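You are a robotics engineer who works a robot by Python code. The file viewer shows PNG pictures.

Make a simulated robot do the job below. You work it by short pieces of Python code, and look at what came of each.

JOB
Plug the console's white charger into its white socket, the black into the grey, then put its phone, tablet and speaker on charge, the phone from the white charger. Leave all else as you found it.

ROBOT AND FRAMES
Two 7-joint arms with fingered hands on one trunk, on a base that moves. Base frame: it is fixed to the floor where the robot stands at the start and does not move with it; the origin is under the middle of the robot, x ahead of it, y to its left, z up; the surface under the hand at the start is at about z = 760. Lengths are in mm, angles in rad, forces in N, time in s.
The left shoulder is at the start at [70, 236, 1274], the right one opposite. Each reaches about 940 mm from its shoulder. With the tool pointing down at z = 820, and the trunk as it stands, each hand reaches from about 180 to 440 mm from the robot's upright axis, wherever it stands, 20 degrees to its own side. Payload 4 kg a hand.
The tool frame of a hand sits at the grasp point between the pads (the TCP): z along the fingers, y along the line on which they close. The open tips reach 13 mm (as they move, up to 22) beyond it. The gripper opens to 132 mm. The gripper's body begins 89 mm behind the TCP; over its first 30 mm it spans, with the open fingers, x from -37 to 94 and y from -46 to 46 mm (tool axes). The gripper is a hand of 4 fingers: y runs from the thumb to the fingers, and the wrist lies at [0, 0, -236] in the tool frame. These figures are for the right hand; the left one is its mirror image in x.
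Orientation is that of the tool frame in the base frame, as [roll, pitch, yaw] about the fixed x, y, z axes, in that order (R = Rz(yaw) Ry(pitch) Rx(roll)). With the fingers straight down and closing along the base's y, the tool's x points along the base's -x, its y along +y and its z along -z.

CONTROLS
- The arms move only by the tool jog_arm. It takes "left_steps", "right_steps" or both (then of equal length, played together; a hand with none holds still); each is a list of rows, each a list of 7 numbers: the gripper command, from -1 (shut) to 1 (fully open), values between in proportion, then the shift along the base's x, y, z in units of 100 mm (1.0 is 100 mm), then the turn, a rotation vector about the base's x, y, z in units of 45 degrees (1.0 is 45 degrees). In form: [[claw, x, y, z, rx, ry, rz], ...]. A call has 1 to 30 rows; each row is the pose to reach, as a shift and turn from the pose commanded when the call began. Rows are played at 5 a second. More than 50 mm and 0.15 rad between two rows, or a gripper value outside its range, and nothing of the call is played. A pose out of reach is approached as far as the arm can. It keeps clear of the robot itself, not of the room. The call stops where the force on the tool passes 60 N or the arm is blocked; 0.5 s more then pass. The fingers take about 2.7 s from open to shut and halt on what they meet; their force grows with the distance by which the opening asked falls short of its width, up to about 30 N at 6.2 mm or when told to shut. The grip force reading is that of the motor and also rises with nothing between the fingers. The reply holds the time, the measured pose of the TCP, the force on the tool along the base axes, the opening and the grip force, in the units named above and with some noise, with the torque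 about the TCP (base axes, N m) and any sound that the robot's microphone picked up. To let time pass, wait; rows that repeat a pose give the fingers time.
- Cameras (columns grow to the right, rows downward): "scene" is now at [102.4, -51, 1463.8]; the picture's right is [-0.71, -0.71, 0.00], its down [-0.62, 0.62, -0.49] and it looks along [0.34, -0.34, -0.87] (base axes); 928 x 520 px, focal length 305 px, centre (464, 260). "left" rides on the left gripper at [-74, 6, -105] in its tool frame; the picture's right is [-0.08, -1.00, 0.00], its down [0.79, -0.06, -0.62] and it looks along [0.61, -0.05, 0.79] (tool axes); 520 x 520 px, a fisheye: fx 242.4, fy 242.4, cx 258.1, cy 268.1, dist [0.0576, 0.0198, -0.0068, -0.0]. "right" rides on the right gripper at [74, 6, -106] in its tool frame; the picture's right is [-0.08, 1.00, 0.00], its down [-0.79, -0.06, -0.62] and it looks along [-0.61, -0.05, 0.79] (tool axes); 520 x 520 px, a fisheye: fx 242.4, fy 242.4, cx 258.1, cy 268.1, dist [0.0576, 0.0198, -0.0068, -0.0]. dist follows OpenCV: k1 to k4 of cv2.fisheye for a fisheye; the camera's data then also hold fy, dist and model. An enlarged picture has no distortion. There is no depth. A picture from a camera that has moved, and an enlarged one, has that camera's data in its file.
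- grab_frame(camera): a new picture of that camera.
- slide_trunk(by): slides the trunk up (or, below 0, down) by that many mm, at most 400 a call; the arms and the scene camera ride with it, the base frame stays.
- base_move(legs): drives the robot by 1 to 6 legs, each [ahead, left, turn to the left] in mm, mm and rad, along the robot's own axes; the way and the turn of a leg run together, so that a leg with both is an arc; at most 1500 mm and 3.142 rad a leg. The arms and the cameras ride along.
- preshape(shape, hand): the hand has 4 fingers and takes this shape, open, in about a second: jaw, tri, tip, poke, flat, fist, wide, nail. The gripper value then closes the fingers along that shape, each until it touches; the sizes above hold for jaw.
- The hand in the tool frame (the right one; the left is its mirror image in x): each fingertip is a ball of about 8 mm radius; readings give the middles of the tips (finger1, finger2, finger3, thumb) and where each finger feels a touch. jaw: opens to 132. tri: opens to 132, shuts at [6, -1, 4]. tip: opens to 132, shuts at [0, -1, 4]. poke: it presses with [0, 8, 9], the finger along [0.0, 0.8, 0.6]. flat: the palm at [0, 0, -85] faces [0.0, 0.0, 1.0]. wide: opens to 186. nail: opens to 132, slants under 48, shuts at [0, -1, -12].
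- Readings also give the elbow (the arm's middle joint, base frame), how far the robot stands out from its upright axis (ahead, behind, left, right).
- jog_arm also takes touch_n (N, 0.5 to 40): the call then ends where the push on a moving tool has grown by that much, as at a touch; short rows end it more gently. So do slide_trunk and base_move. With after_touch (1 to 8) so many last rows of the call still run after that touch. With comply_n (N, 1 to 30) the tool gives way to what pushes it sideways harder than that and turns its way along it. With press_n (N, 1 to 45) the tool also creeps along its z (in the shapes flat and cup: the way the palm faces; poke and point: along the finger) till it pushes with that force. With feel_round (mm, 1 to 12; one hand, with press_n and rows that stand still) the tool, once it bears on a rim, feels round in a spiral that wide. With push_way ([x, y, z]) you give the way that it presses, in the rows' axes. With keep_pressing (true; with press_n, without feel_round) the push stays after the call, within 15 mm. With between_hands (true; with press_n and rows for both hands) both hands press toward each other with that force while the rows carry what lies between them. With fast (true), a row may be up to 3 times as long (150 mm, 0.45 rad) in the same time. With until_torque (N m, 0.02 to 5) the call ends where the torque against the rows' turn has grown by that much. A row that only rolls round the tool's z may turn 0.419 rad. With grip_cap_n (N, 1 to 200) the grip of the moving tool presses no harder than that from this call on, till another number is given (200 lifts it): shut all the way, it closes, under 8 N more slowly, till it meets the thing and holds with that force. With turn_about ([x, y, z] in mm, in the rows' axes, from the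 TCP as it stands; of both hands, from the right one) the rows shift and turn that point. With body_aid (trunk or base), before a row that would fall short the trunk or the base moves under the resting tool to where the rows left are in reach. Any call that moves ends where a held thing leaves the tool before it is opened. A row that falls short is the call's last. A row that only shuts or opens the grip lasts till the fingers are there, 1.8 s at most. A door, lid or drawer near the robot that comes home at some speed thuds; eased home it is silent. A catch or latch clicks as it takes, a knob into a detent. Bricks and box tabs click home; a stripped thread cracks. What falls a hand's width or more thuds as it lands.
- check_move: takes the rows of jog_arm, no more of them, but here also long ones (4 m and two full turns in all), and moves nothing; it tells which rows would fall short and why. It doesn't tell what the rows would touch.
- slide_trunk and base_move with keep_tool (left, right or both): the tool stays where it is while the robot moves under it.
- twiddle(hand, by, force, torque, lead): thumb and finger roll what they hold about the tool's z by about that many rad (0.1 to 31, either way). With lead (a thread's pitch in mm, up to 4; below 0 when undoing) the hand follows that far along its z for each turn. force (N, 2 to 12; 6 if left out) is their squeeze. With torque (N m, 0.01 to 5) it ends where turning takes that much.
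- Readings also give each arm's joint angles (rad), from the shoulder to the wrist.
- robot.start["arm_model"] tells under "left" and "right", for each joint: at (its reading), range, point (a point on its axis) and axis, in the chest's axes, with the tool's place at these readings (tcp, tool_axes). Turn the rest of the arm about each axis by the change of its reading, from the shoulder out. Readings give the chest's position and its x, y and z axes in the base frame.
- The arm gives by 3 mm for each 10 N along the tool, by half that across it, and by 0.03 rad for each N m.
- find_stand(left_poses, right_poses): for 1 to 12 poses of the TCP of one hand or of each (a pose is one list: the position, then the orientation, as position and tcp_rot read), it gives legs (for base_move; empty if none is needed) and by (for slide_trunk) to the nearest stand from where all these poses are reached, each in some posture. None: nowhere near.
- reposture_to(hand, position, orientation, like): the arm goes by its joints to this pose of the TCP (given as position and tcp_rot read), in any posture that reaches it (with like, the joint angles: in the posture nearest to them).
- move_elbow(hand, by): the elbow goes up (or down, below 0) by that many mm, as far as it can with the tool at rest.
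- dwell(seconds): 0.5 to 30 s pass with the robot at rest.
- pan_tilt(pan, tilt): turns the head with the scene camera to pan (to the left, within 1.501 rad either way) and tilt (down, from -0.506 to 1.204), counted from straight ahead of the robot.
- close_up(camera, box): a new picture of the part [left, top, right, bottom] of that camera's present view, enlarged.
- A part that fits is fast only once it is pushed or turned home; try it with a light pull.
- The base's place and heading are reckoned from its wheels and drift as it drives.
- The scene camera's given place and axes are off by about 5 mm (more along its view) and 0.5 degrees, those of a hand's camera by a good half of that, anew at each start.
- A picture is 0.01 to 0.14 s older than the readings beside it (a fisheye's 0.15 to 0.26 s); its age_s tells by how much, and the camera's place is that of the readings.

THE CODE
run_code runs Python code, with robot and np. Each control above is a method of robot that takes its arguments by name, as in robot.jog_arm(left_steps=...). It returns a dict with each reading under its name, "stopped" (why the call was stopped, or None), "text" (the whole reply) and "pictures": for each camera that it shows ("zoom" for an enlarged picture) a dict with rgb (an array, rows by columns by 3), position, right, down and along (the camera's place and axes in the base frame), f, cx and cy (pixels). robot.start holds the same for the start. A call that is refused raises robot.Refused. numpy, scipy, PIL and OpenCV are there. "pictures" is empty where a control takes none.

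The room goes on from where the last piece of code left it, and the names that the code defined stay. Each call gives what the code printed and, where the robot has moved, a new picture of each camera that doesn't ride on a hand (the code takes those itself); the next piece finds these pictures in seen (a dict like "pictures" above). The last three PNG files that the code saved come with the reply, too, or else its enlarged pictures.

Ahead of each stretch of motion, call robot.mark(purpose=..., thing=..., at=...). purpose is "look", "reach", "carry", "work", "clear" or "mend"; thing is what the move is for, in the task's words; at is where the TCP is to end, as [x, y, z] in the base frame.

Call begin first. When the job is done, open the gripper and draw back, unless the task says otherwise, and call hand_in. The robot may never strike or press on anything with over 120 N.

Request:
begin()

```text
The code runs in /workdir/runs/start0.
t: 0.0
left_position: [474.8, -96.2, 950.2]
left_tcp_rot: [3.142, 0.0, 3.14]
left_force: [0.2, 0.7, -0.5]
left_torque: [-0.02, -0.01, -0.05]
left_opening: 131.8
left_grasp_force: 0.0
left_shape: jaw
left_fingertips: [[-22.4, 74.4, 5.0], [0.4, 73.3, 4.7], [23.2, 74.1, 5.1], [0.3, -75.9, 4.2]]
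left_joint angles: [1.662, -0.065, -1.709, 1.45, -1.438, 0.105, -1.625]
left_elbow: [416.7, 180.4, 1300.1]
right_position: [389.6, -450.1, 903.2]
right_tcp_rot: [3.141, -0.001, -3.141]
right_force: [-0.6, 0.3, 0.0]
right_torque: [-0.02, 0.02, 0.0]
right_opening: 131.8
right_grasp_force: 0.1
right_shape: jaw
right_fingertips: [[23.5, 73.4, 5.6], [-0.7, 73.5, 4.7], [-23.0, 73.3, 5.6], [-0.6, -74.7, 3.9]]
right_joint angles: [1.182, 1.456, -1.325, 2.016, -1.461, -0.103, 0.55]
right_elbow: [138.7, -579.2, 1254.1]
trunk travel left (down, up): [-753.0, 187.0]
robot x, y, heading: [-1.6, 0.8, -0.0]
stands out: [576.0, 288.0, 294.0, 650.0]
chest position: [3.8, -3.3, 1274.0]
chest axes: [[1.0, 0.0, -0.0032], [0.0, 1.0, 0.0022], [0.0032, -0.0022, 1.0]]
head pan, tilt: [-0.785, 1.059]
at 0 s; pictures: scene
```

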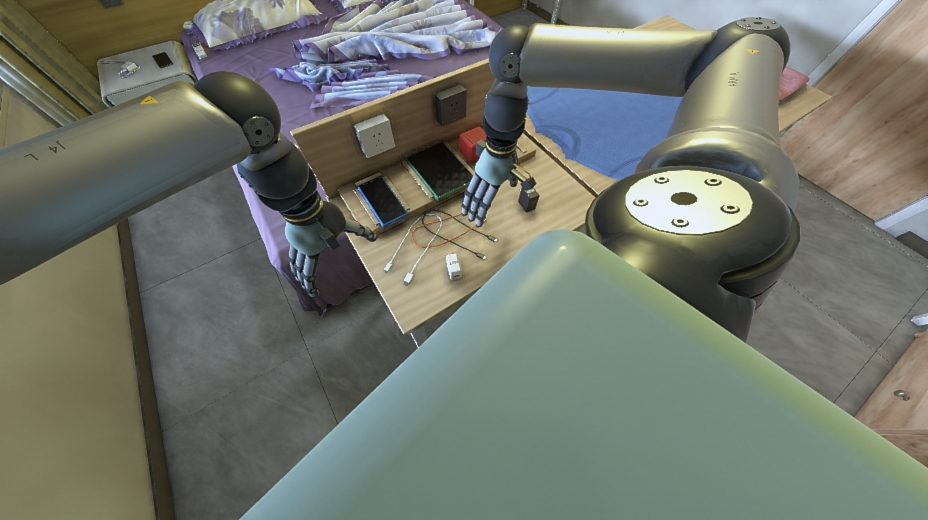

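```python
from PIL import Image
import json
def sv(p,name):
    Image.fromarray(np.asarray(p['rgb']).astype('uint8')).save(name)
print(robot.start.keys())
print(robot.start['arm_model'])
r=robot.close_up(camera='scene',box=[330,70,570,300]); print(r['text']); z0=r['pictures']['zoom']; sv(z0,'z0.png')
print({k:v for k,v in z0.items() if k!='rgb'}, z0['rgb'].shape)
r=robot.grab_frame(camera='left'); L0=r['pictures']['left']; sv(L0,'l0.png')
r=robot.grab_frame(camera='right'); R0=r['pictures']['right']; sv(R0,'r0.png')
print({k:v for k,v in R0.items() if k!='rgb'})
```

```text
dict_keys(['stopped', 'text', 't', 'left_position', 'left_tcp_rot', 'left_force', 'left_torque', 'left_opening', 'left_grasp_force', 'left_shape', 'left_fingertips', 'left_joint angles', 'left_elbow', 'right_position', 'right_tcp_rot', 'right_force', 'right_torque', 'right_opening', 'right_grasp_force', 'right_shape', 'right_fingertips', 'right_joint angles', 'right_elbow', 'trunk travel left (down, up)', 'robot x, y, heading', 'stands out', 'chest position', 'chest axes', 'head pan, tilt', 'pictures', 'arm_model'])
{'left': {'at': [1.66173, -0.0651, -1.7078, 1.45019, -1.43798, 0.10542, -1.6249], 'range': [[-1.15192, 2.96706], [-0.40143, 2.56563], [-2.56563, 2.56563], [0.03491, 2.51327], [-1.46608, 1.46608], [-2.00713, 2.00713], [-3.00197, 3.00197]], 'point': [[66.0, 165.1, 0.1], [66.0, 238.3, 0.0], [169.5, 231.6, 9.7], [409.5, 184.8, 28.2], [459.8, -90.7, -4.1], [468.5, -90.6, -82.1], [468.7, -90.8, -137.1]], 'axis': [[0.0, -1.0, 0.0022], [-0.0939, 0.0022, 0.9956], [-0.9935, 0.0649, -0.0938], [0.1019, 0.1341, -0.9857], [-0.9924, -0.0546, -0.11], [-0.0545, 0.9985, -0.0041], [-0.005, 0.0038, 1.0]], 'slides': [False, False, False, False, False, False, False], 'tcp': [469.7, -91.5, -318.5], 'tool_axes':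 [[-1.0, -0.0004, -0.005], [-0.0003, 1.0, -0.0038], [0.005, -0.0038, -1.0]]}, 'right': {'at': [1.18159, 1.45526, -1.32523, 2.01516, -1.46067, -0.10263, 0.54926], 'range': [[-1.15192, 2.96706], [-0.40143, 2.56563], [-2.56563, 2.56563], [0.03491, 2.51327], [-1.46608, 1.46608], [-2.00713, 2.00713], [-3.00197, 3.00197]], 'point': [[66.0, -159.4, 0.8], [66.0, -232.7, 1.0], [77.1, -336.2, -3.3], [134.0, -574.2, -17.6], [386.4, -453.0, -50.6], [382.6, -446.5, -128.7], [382.9, -446.7, -183.7]], 'axis': [[0.0, -1.0, 0.0022], [-0.3766, -0.0021, -0.9264], [0.1069, -0.9934, -0.0412], [0.1415, -0.0259, 0.9896], [0.5195, -0.849, -0.0965], [0.8531, 0.5218, 0.0027], [0.0055, -0.0038, -1.0]], 'slides': [False, False, False, False, False, False, False], 'tcp': [383.9, -447.3, -365.0], 'tool_axes': [[-1.0, 0.0003, -0.0055], [0.0004, 1.0, -0.0038], [0.0055, -0.0038, -1.0]]}}
2.26 times; it has an f, cx and cy of its own
{'position': array([ 102.4,  -51. , 1463.8]), 'right': array([-7.071e-01, -7.071e-01,  7.000e-04]), 'down': array([-0.6182,  0.6178, -0.4859]), 'along': array([ 0.3431, -0.344 , -0.874 ]), 'f': 689.1, 'cx': 495.7, 'cy': 429.6, 'age_s': 0.024} (520, 928, 3)
{'position': array([ 315.8, -445.3, 1009.5]), 'right': array([0.0746, 0.9972, 0.0016]), 'down': array([ 0.7853, -0.0597,  0.6164]), 'along': array([ 0.6147, -0.0447, -0.7875]), 'f': 242.4, 'cx': 258.1, 'cy': 268.1, 'fy': 242.4, 'dist': array([ 0.0576,  0.0198, -0.0068, -0.    ]), 'model': 'fisheye', 'age_s': 0.172}
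at 0 s; pictures: z0.png, l0.png, r0.png
```

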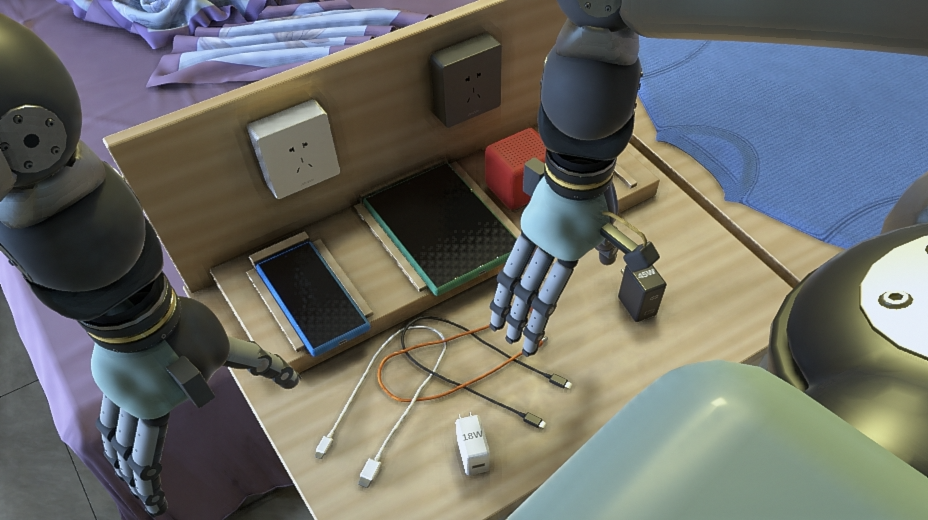

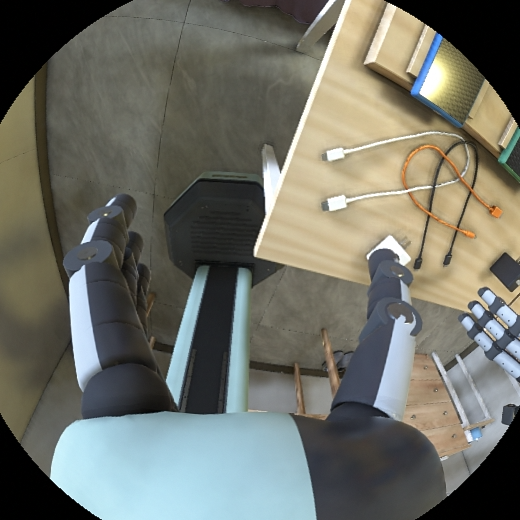

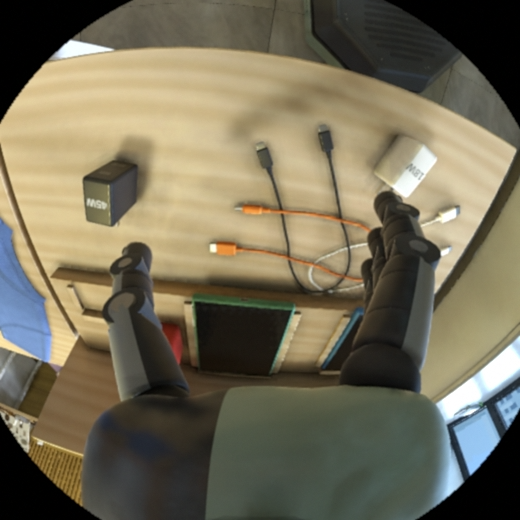

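```python
Z={}
def zoom(cam,box,name):
    r=robot.close_up(camera=cam,box=box); z=r['pictures']['zoom']; sv(z,name+'.png'); Z[name]=z; print(name,r['text'],z['rgb'].shape); return z
zoom('scene',[370,200,510,295],'a1')
zoom('scene',[345,75,485,170],'a2')
zoom('scene',[340,140,480,235],'a3')
```

```text
a1 5.47 times; it has an f, cx and cy of its own (520, 928, 3)
a2 5.47 times; it has an f, cx and cy of its own (520, 928, 3)
a3 5.47 times; it has an f, cx and cy of its own (520, 928, 3)
at 0 s; pictures: a1.png, a2.png, a3.png
```

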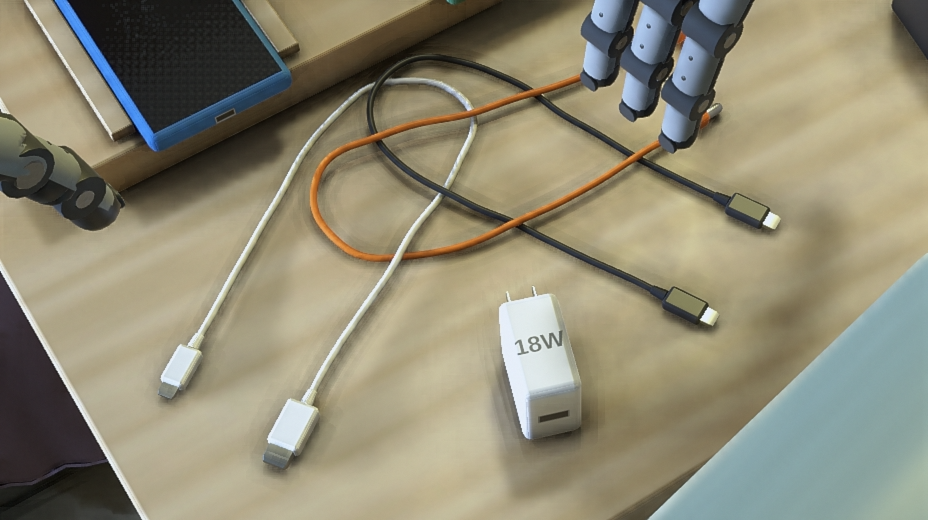

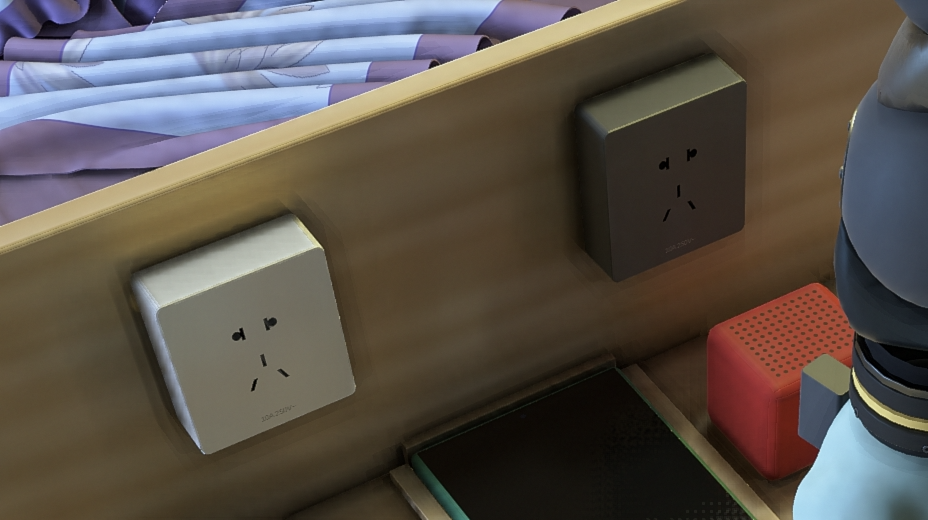

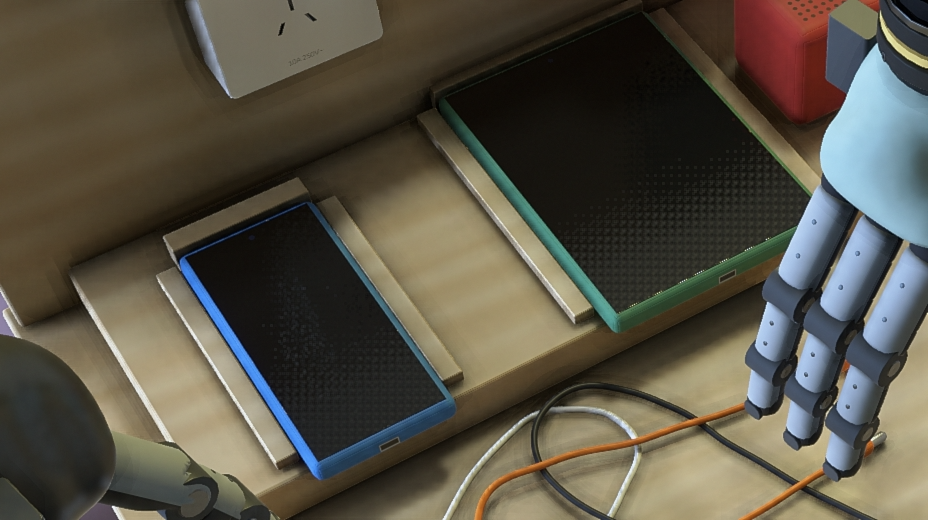

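```python
zoom('right',[60,130,180,250],'b1')
zoom('right',[195,110,355,270],'b2')
zoom('right',[360,120,490,280],'b3')
```

```text
b1 2.72 times; it has an f, cx and cy of its own (520, 520, 3)
b2 2.74 times; it has an f, cx and cy of its own (520, 520, 3)
b3 2.07 times; it has an f, cx and cy of its own (520, 520, 3)
at 0 s; pictures: b1.png, b2.png, b3.png
```

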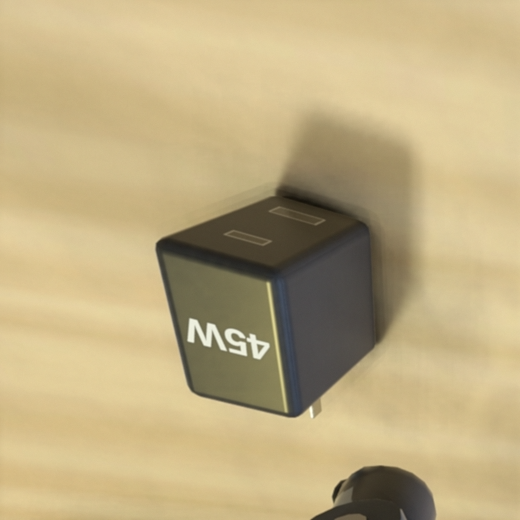

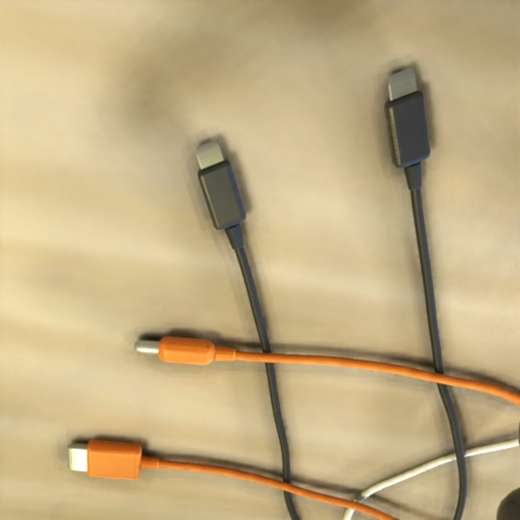

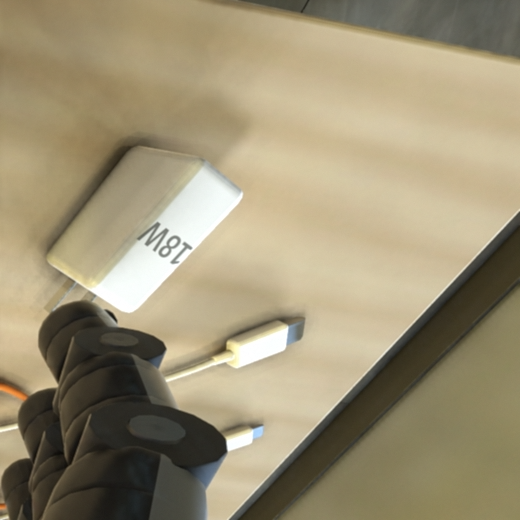

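```python
zoom('left',[305,130,385,230],'c1')
zoom('left',[400,125,520,280],'c2')
zoom('left',[350,0,520,170],'c3')
```

```text
c1 4.12 times; it has an f, cx and cy of its own (520, 520, 3)
c2 0.97 times; it has an f, cx and cy of its own (520, 520, 3)
c3 1.24 times; it has an f, cx and cy of its own (520, 520, 3)
at 0 s; pictures: c1.png, c2.png, c3.png
```

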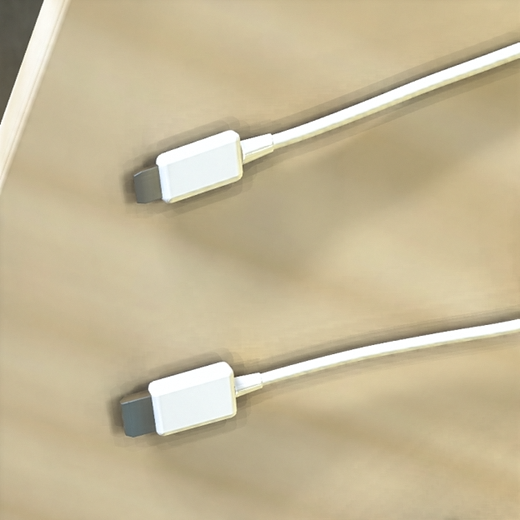

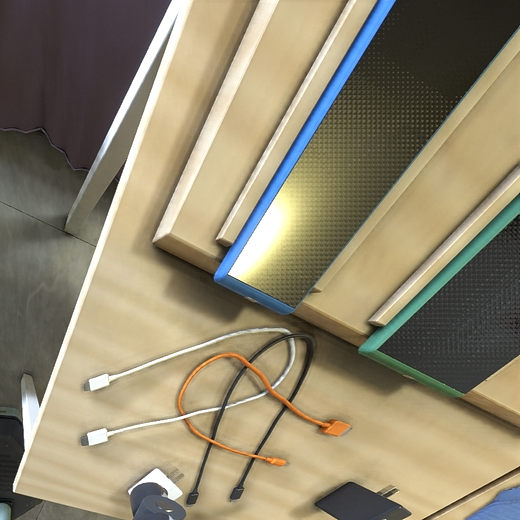

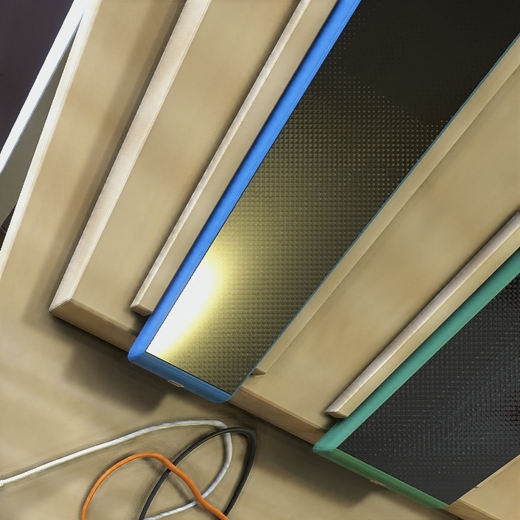

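```python
zoom('scene',[450,115,580,225],'d1')
zoom('right',[195,190,275,270],'d2')
zoom('right',[40,250,220,400],'d3')
```

```text
d1 4.73 times; it has an f, cx and cy of its own (520, 928, 3)
d2 6.20 times; it has an f, cx and cy of its own (520, 520, 3)
d3 1.90 times; it has an f, cx and cy of its own (520, 520, 3)
at 0 s; pictures: d1.png, d2.png, d3.png
```

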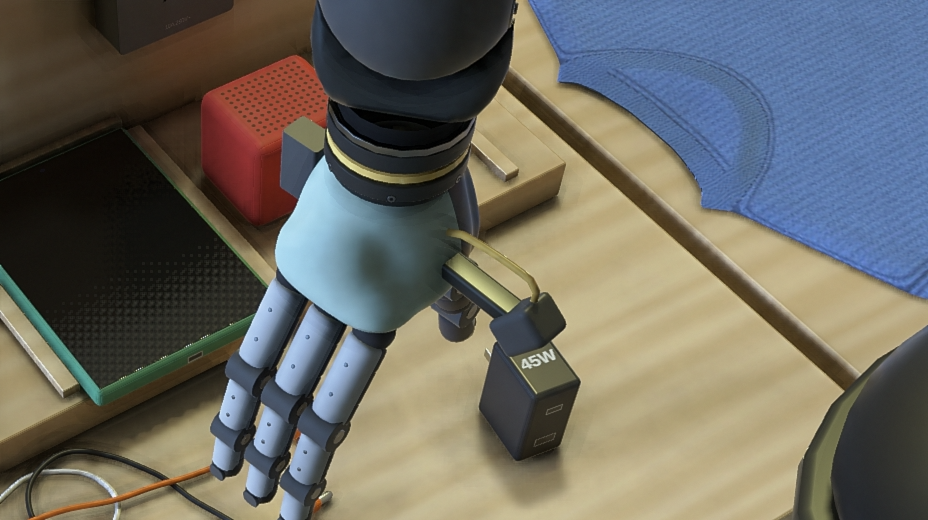

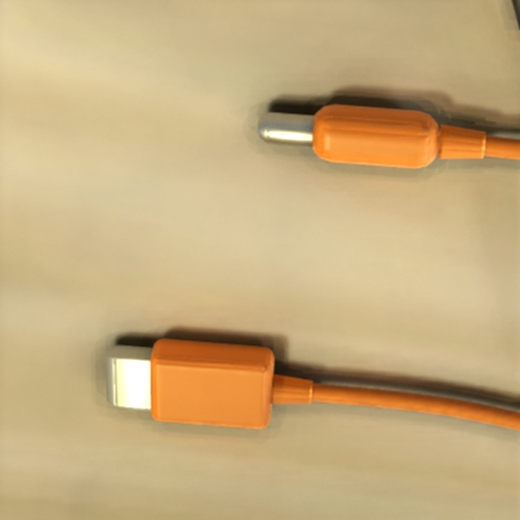

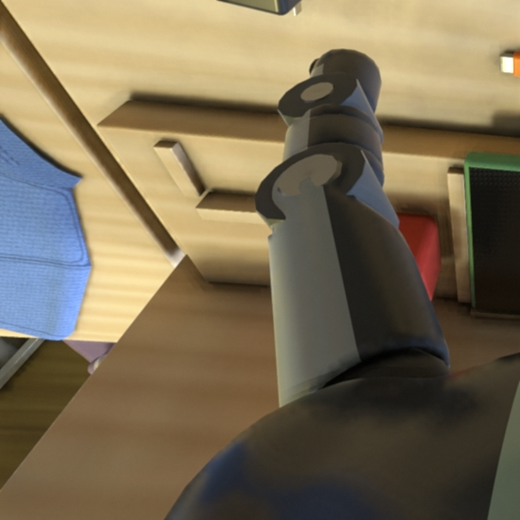

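```python
import cv2
from scipy.spatial.transform import Rotation as Rot
np.set_printoptions(precision=1,suppress=True,linewidth=150)
def ray(p,u,v):
    x=(u-p['cx'])/p['f']; y=(v-p['cy'])/p.get('fy',p['f'])
    if p.get('model')=='fisheye':
        td=np.hypot(x,y); k=p['dist']; t=td
        for _ in range(30): t=td/(1+k[0]*t**2+k[1]*t**4+k[2]*t**6+k[3]*t**8)
        s=np.sin(t)/max(td,1e-9); c=np.array([x*s,y*s,np.cos(t)])
    else: c=np.array([x,y,1.])
    d=c[0]*np.array(p['right'])+c[1]*np.array(p['down'])+c[2]*np.array(p['along'])
    return np.array(p['position'],float),d/np.linalg.norm(d)
def proj(p,X):
    d=np.array(X,float)-p['position']; c=np.array([d@p['right'],d@p['down'],d@p['along']])
    if p.get('model')=='fisheye':
        r=np.hypot(c[0],c[1]); t=np.arctan2(r,c[2]); k=p['dist']; td=t*(1+k[0]*t**2+k[1]*t**4+k[2]*t**6+k[3]*t**8)
        return np.array([p['cx']+p['f']*td*c[0]/r,p['cy']+p['fy']*td*c[1]/r])
    return np.array([p['cx']+p['f']*c[0]/c[2],p['cy']+p.get('fy',p['f'])*c[1]/c[2]])
def onz(p,u,v,z):
    o,d=ray(p,u,v); return o+d*(z-o[2])/d[2]
def onplane(p,u,v,P0,n):
    o,d=ray(p,u,v); return o+d*((np.array(P0)-o)@n)/(d@n)
def tri(*obs):
    A=np.zeros((3,3));b=np.zeros(3);rs=[]
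    for p,u,v in obs:
        o,d=ray(p,u,v);M=np.eye(3)-np.outer(d,d);A+=M;b+=M@o;rs.append((o,M))
    X=np.linalg.solve(A,b); return X,np.array([np.linalg.norm(M@(X-o)) for o,M in rs])
S0=robot.start['pictures']['scene']
for k in ['c1','b2','d2']: print({a:b for a,b in Z[k].items() if a!='rgb'})
print('whiteA body',tri((Z['a1'],293,424),(Z['c1'],193,398),(Z['b3'],258,341)))
print('whiteC body',tri((Z['a1'],181,364),(Z['c1'],200,165)))
print('black1',tri((Z['a1'],685,303),(Z['b2'],408,128),(Z['c2'],193,497)))
print('black2',tri((Z['a1'],747,208),(Z['b2'],222,195),(Z['c2'],237,492)))
print('oA',tri((Z['d2'],213,385),(Z['c2'],336,428)))
print('oB',tri((Z['d2'],376,136),(Z['c2'],278,461)))
print('phone corner',tri((Z['a3'],318,463),(Z['c3'],140,352)))
print('tab corner',tri((Z['a3'],617,317),(Z['c3'],327,445),(R0,294,304)))
for n,(u,v) in dict(tableFL=(404,333),tableF2=(480,289),tableL=(345,240)).items(): print(n,onz(S0,u,v,760))
```

```text
{'position': array([ 548.3,  -89. , 1057. ]), 'right': array([ 0.1, -1. , -0. ]), 'down': array([-0.8, -0.1,  0.6]), 'along': array([-0.6, -0. , -0.8]), 'f': 997.9, 'cx': -150.4, 'cy': 679.3, 'age_s': 0.234}
{'position': array([ 315.8, -445.3, 1009.5]), 'right': array([0.1, 1. , 0. ]), 'down': array([ 0.8, -0.1,  0.6]), 'along': array([ 0.6, -0. , -0.8]), 'f': 663.1, 'cx': 201.9, 'cy': 514.5, 'age_s': 0.172}
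{'position': array([ 315.8, -445.3, 1009.5]), 'right': array([0.1, 1. , 0. ]), 'down': array([ 0.8, -0.1,  0.6]), 'along': array([ 0.6, -0. , -0.8]), 'f': 1501.9, 'cx': 411.1, 'cy': 507.8, 'age_s': 0.172}
whiteA body (array([ 439. , -198.8,  760.5]), array([7.8, 5.9, 4.2]))
whiteC body (array([ 499.9, -177.8,  771.6]), array([5.4, 5.4]))
black1 (array([ 355.3, -375.5,  762.1]), array([7.4, 4.9, 4.4]))
black2 (array([ 370.4, -436.6,  764. ]), array([7.5, 5.5, 3.6]))
oA (array([ 471.9, -494.8,  767.8]), array([0.2, 0.2]))
oB (array([ 423.1, -458.7,  767.6]), array([0.5, 0.5]))
phone corner (array([ 583.9, -236.1,  814.2]), array([3.9, 3.9]))
tab corner (array([ 554.7, -411.5,  793.6]), array([8.5, 5.5, 6.4]))
tableFL [339.9 -91.4 760. ]
tableF2 [ 291.4 -297.5  760. ]
tableL [ 653.6 -141.6  760. ]
at 0 s; pictures: none, as the robot has not moved
```

```python
from PIL import ImageDraw
def zc(cam,X,name,half=None,full=None):
    # zoom centred on 3D point X
    p=full if full is not None else robot.grab_frame(camera=cam)['pictures'][cam]
    u,v=proj(p,X)
    if cam=='scene':
        h=half or 43.3; w=h*928/520
        box=[u-w,v-h,u+w,v+h]; W,H=928,520
    else:
        h=half or 43; box=[u-h,v-h,u+h,v+h]; W,H=520,520
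    dx=max(0,-box[0])-max(0,box[2]-W); dy=max(0,-box[1])-max(0,box[3]-H)
    box=[box[0]+dx,box[1]+dy,box[2]+dx,box[3]+dy]
    return zoom(cam,[int(round(b)) for b in box],name)
zoom('scene',[340,255,495,342],'e1')
zoom('left',[235,190,335,290],'e2')
zoom('left',[350,40,450,130],'e3')
```

```text
e1 5.98 times; it has an f, cx and cy of its own (520, 928, 3)
e2 4.94 times; it has an f, cx and cy of its own (520, 520, 3)
e3 1.25 times; it has an f, cx and cy of its own (520, 520, 3)
at 0 s; pictures: e1.png, e2.png, e3.png
```

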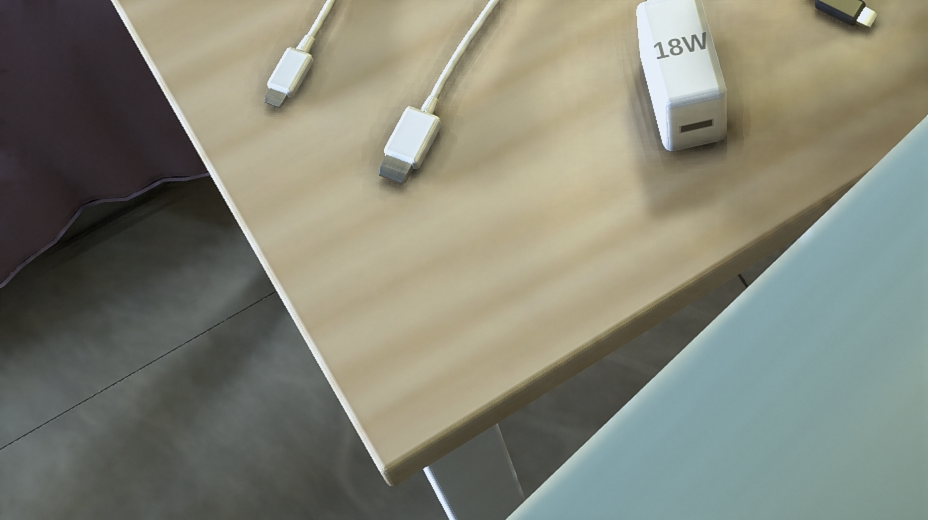

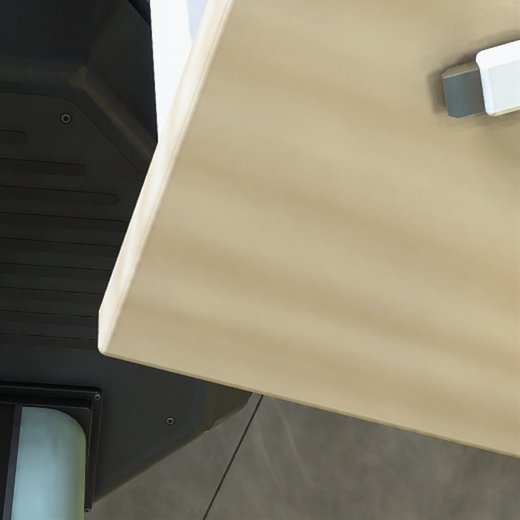

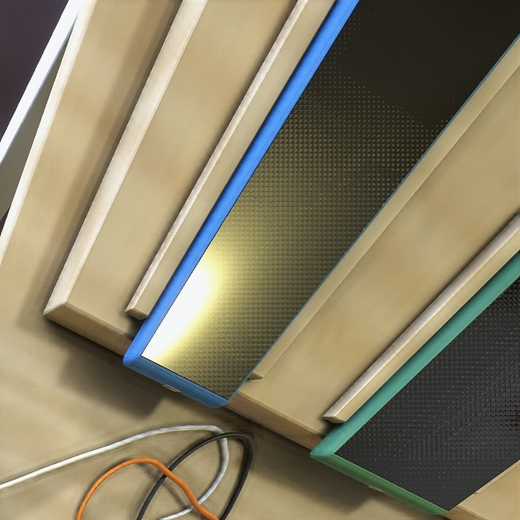

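```python
zoom('left',[400,205,490,285],'e4')
zoom('right',[175,275,315,385],'e5')
zoom('right',[370,125,470,235],'e6')
```

```text
e4 3.25 times; it has an f, cx and cy of its own (520, 520, 3)
e5 3.38 times; it has an f, cx and cy of its own (520, 520, 3)
e6 2.82 times; it has an f, cx and cy of its own (520, 520, 3)
at 0 s; pictures: e4.png, e5.png, e6.png
```

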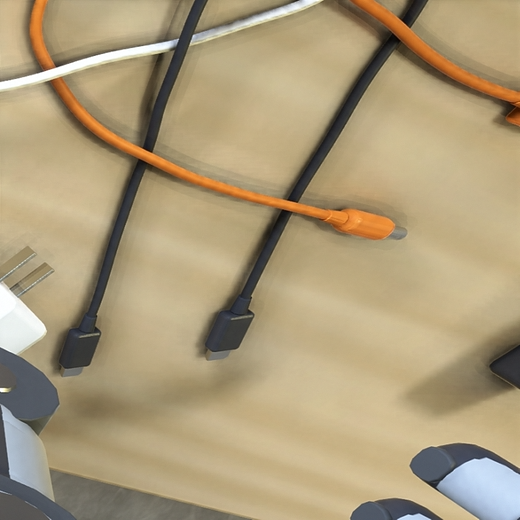

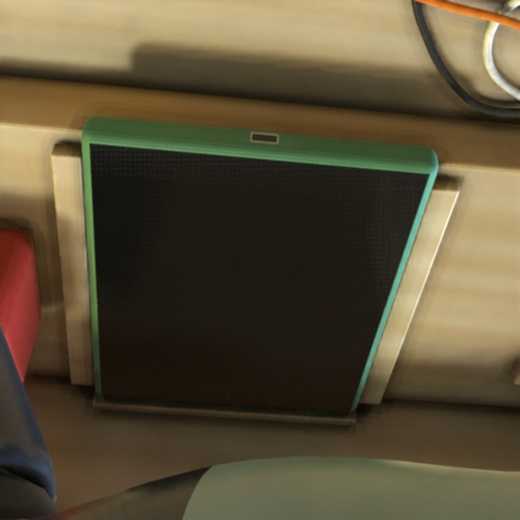

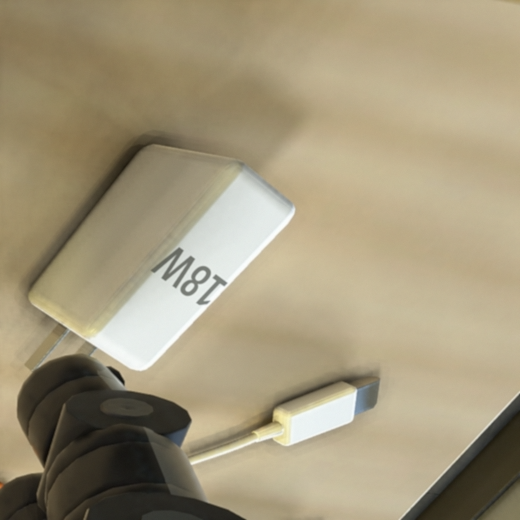

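```python
from scipy.optimize import least_squares
CAMOF={}
for k in Z: CAMOF[k]={'a':'scene','b':'right','c':'left'}.get(k[0])
CAMOF.update(d1='scene',d2='right',d3='right',e1='scene',e2='left',e3='left',e4='left',e5='right',e6='right')
_zoom=zoom
def zoom(cam,box,name):
    CAMOF[name]=cam; return _zoom(cam,box,name)
ERR={'scene':np.zeros(6),'left':np.zeros(6),'right':np.zeros(6)}
def corr(p,e):
    M=np.array([p['right'],p['down'],p['along']],float).T
    M2=M@Rot.from_rotvec(e[3:]).as_matrix()
    q={k:v for k,v in p.items()}
    q['position']=np.array(p['position'])+M@e[:3]; q['right'],q['down'],q['along']=M2.T
    return q
def C(name): return corr(Z[name],ERR[CAMOF[name]])
OBS={
'tcorner':[('e1',389,469),('e2',106,350)],
'wA':[('e1',411,134),('c1',196,403),('e6',323,413)],
'wC':[('e1',288,69),('c1',201,169)],
'b1':[('a1',686,302),('b2',411,128),('e4',79,350)],
'b2':[('a1',748,207),('b2',222,195),('e4',230,332)],
'barreltip':[('a1',719,106),('d2',260,127),('e4',406,234)],
'tabFL':[('a3',617,313),('e5',428,174),('e3',330,457)],
'tabport':[('a3',727,276),('e5',264,138),('e3',379,491)],
'phFL':[('a3',319,461),('e3',141,356)],
'phFR':[('a3',446,398),('e3',226,396)],
'phport':[('a3',390,444),('e3',172,388)],
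'tabBL':[('a3',443,100),('e5',350,414)],
'tabBR':[('a3',643,13),('e5',102,399)],
'x1':[('a1',515,222),('b2',440,378),('e4',144,155)],
'x2':[('a1',640,155),('b2',267,357),('e4',289,205)],
't45':[('d1',538,360),('b1',228,340)],
't18':[('a1',539,342),('e6',189,277)],
}
def BA(OBS,extra=None,verbose=True):
    names=list(OBS); cams=['scene','left','right']
    X0=np.array([tri(*[(C(n),u,v) for n,u,v in OBS[k]])[0] for k in names])
    sig={'scene':np.array([3,3,5,.006,.006,.006]),'left':np.array([2,2,3,.004,.004,.004]),'right':np.array([2,2,3,.004,.004,.004])}
    def f(x,det=False):
        E={c:x[6*i:6*i+6]*sig[c] for i,c in enumerate(cams)}; X=x[18:].reshape(-1,3); r=list(x[:18]); cache={};D={}
        for k,Xk in zip(names,X):
            for n,u,v in OBS[k]:
                if n not in cache: cache[n]=corr(Z[n],E[CAMOF[n]])
                p=cache[n]; dist=np.linalg.norm(Xk-p['position']); 
                e=(proj(p,Xk)-[u,v])*dist/p['f']; s=np.hypot(0.4,1.5*dist/p['f'])
                r+=list(e/s); D.setdefault(k,[]).append(np.round(np.linalg.norm(e),1))
        if extra: r+=list(extra(dict(zip(names,X)),E))
        return (E,dict(zip(names,X)),D) if det else np.array(r)
    x0=np.r_[np.concatenate([ERR[c]/sig[c] for c in cams]),X0.ravel()]
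    s=least_squares(f,x0,loss='soft_l1',f_scale=2)
    E,X,D=f(s.x,True)
    if verbose:
        for c in cams: print(c,E[c][:3],np.degrees(E[c][3:]).round(2).tolist())
        for k in names: print(k,X[k],[float(a) for a in D[k]])
    return E,X
E,X=BA(OBS); ERR.update(E)
```

```text
scene [ 1.8 -0.8  1. ] [0.24, 0.58, 0.4]
left [ 0.2 -1.8  0.1] [0.01, 0.03, -0.6]
right [ 0.8 -0.2 -3.8] [-0.05, -0.07, -0.01]
tcorner [ 337.2 -101.9  755.7] [0.2, 0.2]
wA [ 437.5 -201.7  764.8] [0.6, 0.7, 1.4]
wC [ 500.7 -184.8  763.2] [0.0, 0.0]
b1 [ 352.9 -378.3  762.7] [0.5, 0.1, 0.4]
b2 [ 368.6 -441.3  762. ] [0.3, 0.2, 0.3]
barreltip [ 422.3 -479.3  762. ] [1.3, 0.4, 1.9]
tabFL [ 553.8 -416.6  798.6] [0.9, 0.6, 2.6]
tabport [ 536.4 -478.9  793.4] [1.1, 0.8, 5.7]
phFL [ 591.2 -250.9  797.1] [0.2, 0.3]
phFR [ 578.5 -320.5  794. ] [0.3, 0.5]
phport [ 579.6 -284.5  790.4] [0.6, 1.0]
tabBL [ 738.4 -455.3  797.8] [0.4, 0.4]
tabBR [ 705.9 -579.5  802.2] [0.5, 0.4]
x1 [ 445.7 -354.   760. ] [0.7, 0.9, 1.1]
x2 [ 430.1 -426.3  760. ] [1.2, 1.3, 1.5]
t45 [ 383.6 -622.1  795.1] [0.0, 0.0]
t18 [ 372.3 -298.3  802.6] [0.5, 0.3]
at 0 s; pictures: none, as the robot has not moved
```

```python
ZT=757.
def ang(a,b): d=np.array(b)-a; return np.degrees(np.arctan2(d[1],d[0]))
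e1=C('e1')
print('left edge',ang(onz(e1,389,469,ZT),onz(e1,119,0,ZT)),'front',ang(onz(e1,389,469,ZT),onz(e1,862,175,ZT))+90)
e2=C('e2')
print('left edge',ang(onz(e2,106,350,ZT),onz(e2,234,0,ZT)),'front',ang(onz(e2,106,350,ZT),onz(e2,520,453,ZT))+90)
a2=C('a2')
def fitrect(p,px,th0=-12):
    def f(x):
        c=x[:3];th=x[3];l=np.array([-np.sin(th),np.cos(th),0]);up=np.array([0,0,1.])
        P=[c+43*l+43*up,c-43*l+43*up,c-43*l-43*up,c+43*l-43*up]
        return np.concatenate([proj(p,a)-b for a,b in zip(P,px)])
    s=least_squares(f,[700,-400,900,np.radians(th0)]); return s.x[:3],np.degrees(s.x[3]),s.fun
print(fitrect(a2,[(157,310),(324,247),(357,392),(203,457)]))
print(fitrect(a2,[(605,134),(747,81),(745,230),(614,283)]))
a1=C('a1')
for n,(u,v) in dict(bl=(530,440),br=(581,429)).items(): print('wch bottom',n,onz(a1,u,v,ZT))
e6=C('e6')
for n,(u,v) in dict(a=(148,144),b=(27,298)).items(): print('wch bottom',n,onz(e6,u,v,ZT))
b1=C('b1')
for n,(u,v) in dict(a=(278,190),b=(371,222),c=(377,345)).items(): print('bch bottom',n,onz(b1,u,v,ZT))
d1=C('d1')
for n,(u,v) in dict(a=(519,462),b=(561,447),c=(478,407)).items(): print('bch bottom',n,onz(d1,u,v,ZT))
print('bch top',tri((b1,281,274),(d1,536,395)),tri((b1,156,243),(d1,580,379)),tri((b1,296,417),(d1,493,345)))
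print('wch top',tri((e6,243,165),(a1,581,377)),tri((e6,296,208),(a1,524,391)),tri((e6,140,372),(a1,501,305)),tri((e6,90,338),(a1,554,293)))
for n,(u,v) in dict(a=(258,226),b=(204,168)).items(): print('speaker bottom',n,onz(d1,u,v,788))
```

```text
left edge -12.023151178397118 front -11.808209907968006
left edge -11.993450258358768 front -11.775366038603622
(array([ 744.4, -383.8,  903.7]), np.float64(-12.646423933729098), array([-1.7,  0.9, -0.7, -0.6,  0.4,  0.9,  2.2, -1.2]))
(array([ 696.2, -624.7,  901.1]), np.float64(-13.091589622116832), array([-0.5,  0.7,  0.3, -0.1,  0.2, -0.4, -0. , -0.3]))
wch bottom bl [ 356.1 -275.4  757. ]
wch bottom br [ 343.1 -296.2  757. ]
wch bottom a [ 344.5 -294.6  757. ]
wch bottom b [ 388.1 -320.8  757. ]
bch bottom a [ 346.1 -606.7  757. ]
bch bottom b [ 358.5 -578.9  757. ]
bch bottom c [ 402.4 -595.3  757. ]
bch bottom a [ 356.5 -580.9  757. ]
bch bottom b [ 345.3 -608.5  757. ]
bch bottom c [ 402.4 -597.   757. ]
bch top (array([ 357.7, -577.4,  820.4]), array([1.3, 1.3])) (array([ 349.4, -612.7,  812.7]), array([0.1, 0.1])) (array([ 416.7, -621.1,  784.8]), array([1., 1.]))
wch top (array([ 344.7, -297.6,  806.1]), array([0.3, 0.3])) (array([ 357.7, -276.1,  802.8]), array([0.9, 0.9])) (array([ 399.9, -300.8,  799.8]), array([0.7, 0.7])) (array([ 386.5, -321.4,  802.4]), array([1.3, 1.3]))
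speaker bottom a [ 589. -590.  788.]
speaker bottom b [ 652.6 -603.9  788. ]
at 0 s; pictures: none, as the robot has not moved
```

```python
zoom('left',[395,130,480,215],'f1')
zoom('right',[285,205,385,305],'f2')
zoom('scene',[400,200,470,255],'f3')
```

```text
f1 3.01 times; it has an f, cx and cy of its own (520, 520, 3)
f2 4.60 times; it has an f, cx and cy of its own (520, 520, 3)
f3 9.45 times; it has an f, cx and cy of its own (520, 928, 3)
at 0 s; pictures: f1.png, f2.png, f3.png
```

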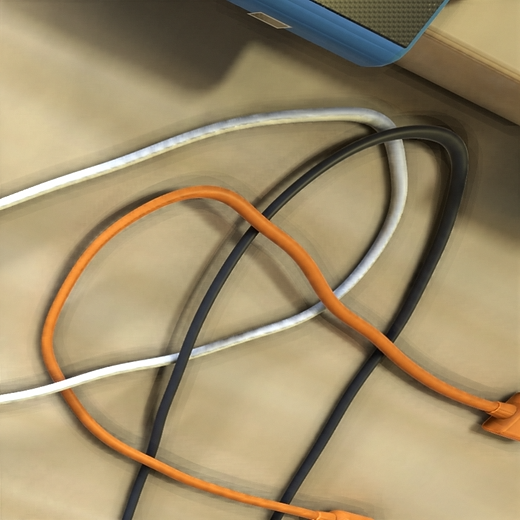

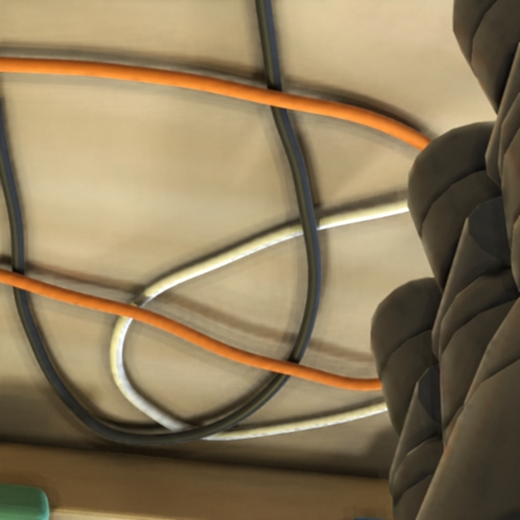

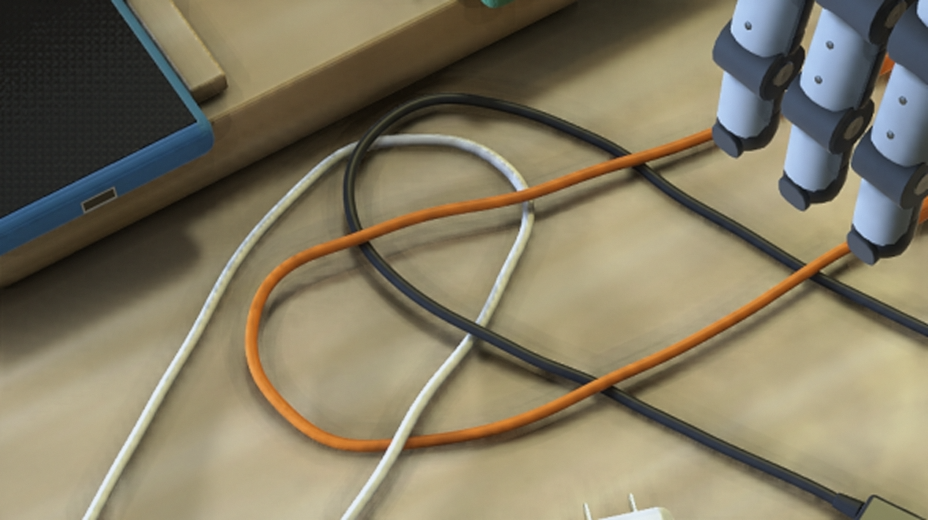

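```python
TH=np.radians(-11.9); O=np.array([337.2,-101.9,0]); U=np.array([np.cos(TH),np.sin(TH),0]); V=np.array([-np.sin(TH),np.cos(TH),0]); UP=np.array([0,0,1.])
def W(u,v,z): return O+u*U+v*V+z*UP
def Cc(X): d=np.array(X)-O; return np.array([d@U,d@V,X[2]])
d1=C('d1')
print('right edge',Cc(onz(d1,560,125,ZT)),Cc(onz(d1,850,388,ZT)),Cc(onz(d1,520,72,ZT)),Cc(onz(d1,858,374,ZT)))
print('riser corner',Cc(onz(d1,565,162,787)),'rail',Cc(onz(d1,512,175,792)))
Sc=corr(S0,ERR['scene'])
for uu in (475,485,495): print('board top',uu,Cc(onplane(Sc,292,132,W(uu,0,0),U)),Cc(onplane(Sc,488,61,W(uu,0,0),U)),Cc(onplane(Sc,330,199,W(uu,0,0),U)))
Lc=corr(L0,ERR['left'])
print('leg floor?',Cc(onz(Lc,267,146,0)),Cc(onz(Lc,300,49,0)),'base',[onz(Lc,u,v,200) for u,v in [(205,172),(258,175),(165,213),(170,258)]])
def Rtool(hand,h,tilt=0):
    # h: heading (deg, base) toward which the hand camera looks; tilt: fingers lean toward that heading
    R=Rot.from_euler('xyz',[np.pi,0,np.pi if hand=='right' else 0]).as_matrix()
    return Rot.from_euler('z',h,degrees=True).as_matrix()@Rot.from_euler('y',-tilt,degrees=True).as_matrix()@R
def pose(hand,P,h,tilt=0): return list(map(float,P))+list(map(float,Rot.from_matrix(Rtool(hand,h,tilt)).as_euler('xyz')))
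h0=-11.9
RP=[pose('right',[374,-601,790],-20),pose('right',W(432,-437,916),h0),pose('right',[470,-495,762],-95),pose('right',[368,-441,762],-160),pose('right',W(255,-328,793),h0),pose('right',W(255,-550,800),h0)]
LP=[pose('left',[372,-298,785],-31),pose('left',W(432,-192,916),h0),pose('left',[437,-202,762],152),pose('left',[500,-185,762],150),pose('left',W(255,-129,793),h0)]
RP2=RP+[pose('right',[372,-298,785],-31),pose('right',W(432,-192,916),h0),pose('right',[437,-202,762],152),pose('right',[500,-185,762],150),pose('right',W(255,-129,793),h0)]
print(robot.find_stand(left_poses=LP,right_poses=RP)['text'])
print(robot.find_stand(right_poses=RP2)['text'])
zoom('left',[150,0,350,300],'g1')
zoom('right',[290,0,480,120],'g2')
```

```text
right edge [ 338.2 -684.6  757. ] [  47.1 -679.2  757. ] [ 398.8 -697.3  757. ] [  52.6 -692.1  757. ]
riser corner [ 283.5 -634.5  787. ] rail [ 289.5 -591.9  792. ]
board top 475 [475.   -7.4 994.9] [ 475.  -563.1  990.6] [475.   -7.3 763.5]
board top 485 [485.   -7.5 988.3] [ 485. -571.  984.] [485.   -7.4 753.7]
board top 495 [495.   -7.6 981.8] [ 495.  -578.9  977.4] [495.   -7.5 743.9]
leg floor? [ 41.5 -24.2   0. ] [453.3 -24.5   0. ] base [array([298.6,  86.3, 200. ]), array([ 299.7, -104.1,  200. ]), array([125.5, 254.8, 200. ]), array([-98.5, 260.9, 200. ])]
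legs: [[75.0, -375.0, 0.0]]
by: 100.0
legs: [[0.0, -150.0, 0.0], [0.0, 0.0, 0.524]]
by: 0.0
g1 1.10 times; it has an f, cx and cy of its own (520, 520, 3)
g2 1.07 times; it has an f, cx and cy of its own (520, 520, 3)
at 0 s; pictures: scene, g1.png, g2.png
```

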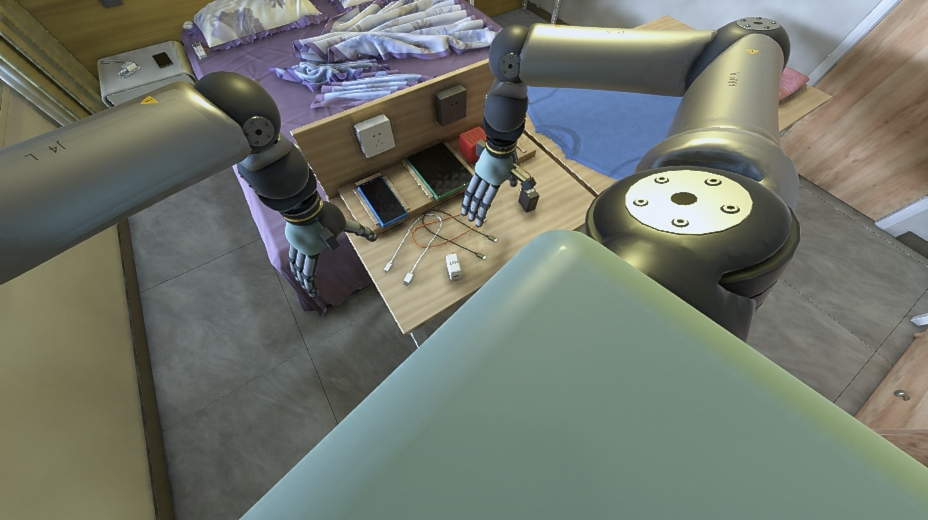

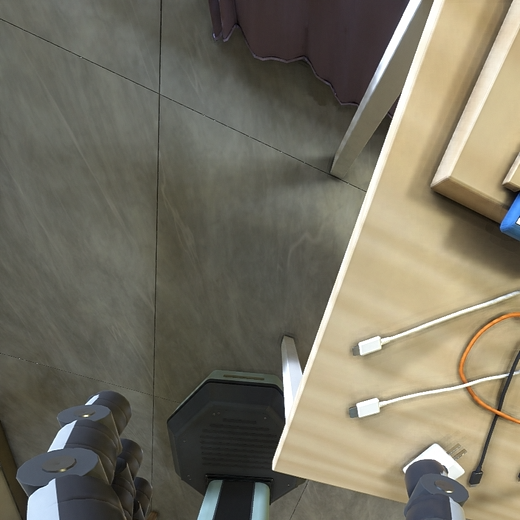

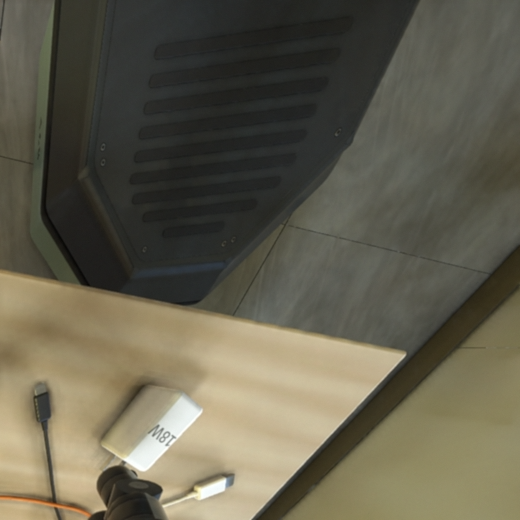

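```python
for n,(u,v,z) in dict(ntab=(830,97,757),ntab2=(785,130,757),door=(877,220,0),wall=(928,250,0),wood1=(916,334,450),wood2=(853,416,450),wood1b=(916,334,750),wood2b=(853,416,750),wood1c=(916,334,0),wood2c=(853,416,0)).items():
    P=onz(Sc,u,v,z); print(n,P,Cc(P))
zoom('scene',[700,260,928,520],'g3')
zoom('left',[280,290,520,480],'g4')
```

```text
ntab [ -124.  -1841.2   757. ] [  -92.7 -1797.    757. ]
ntab2 [  -63.2 -1510.9   757. ] [ -101.2 -1461.3   757. ]
door [ -904.8 -2584.6     0. ] [ -703.4 -2685.5     0. ]
wall [-1159.6 -2540.1     0. ] [ -961.9 -2694.5     0. ]
wood1 [ -796.3 -1333.    450. ] [ -855.3 -1438.4   450. ]
wood2 [-704.4 -896.9  450. ] [-855.3 -992.7  450. ]
wood1b [-530.4 -954.1  750. ] [ -673.2 -1012.7   750. ]
wood2b [-465.7 -647.1  750. ] [-673.2 -699.1  750. ]
wood1c [-1195.2 -1901.4     0. ] [-1128.4 -2076.8     0. ]
wood2c [-1062.5 -1271.7     0. ] [-1128.4 -1433.3     0. ]
g3 2.00 times; it has an f, cx and cy of its own (520, 928, 3)
g4 1.04 times; it has an f, cx and cy of its own (520, 520, 3)
at 0 s; pictures: g3.png, g4.png
```

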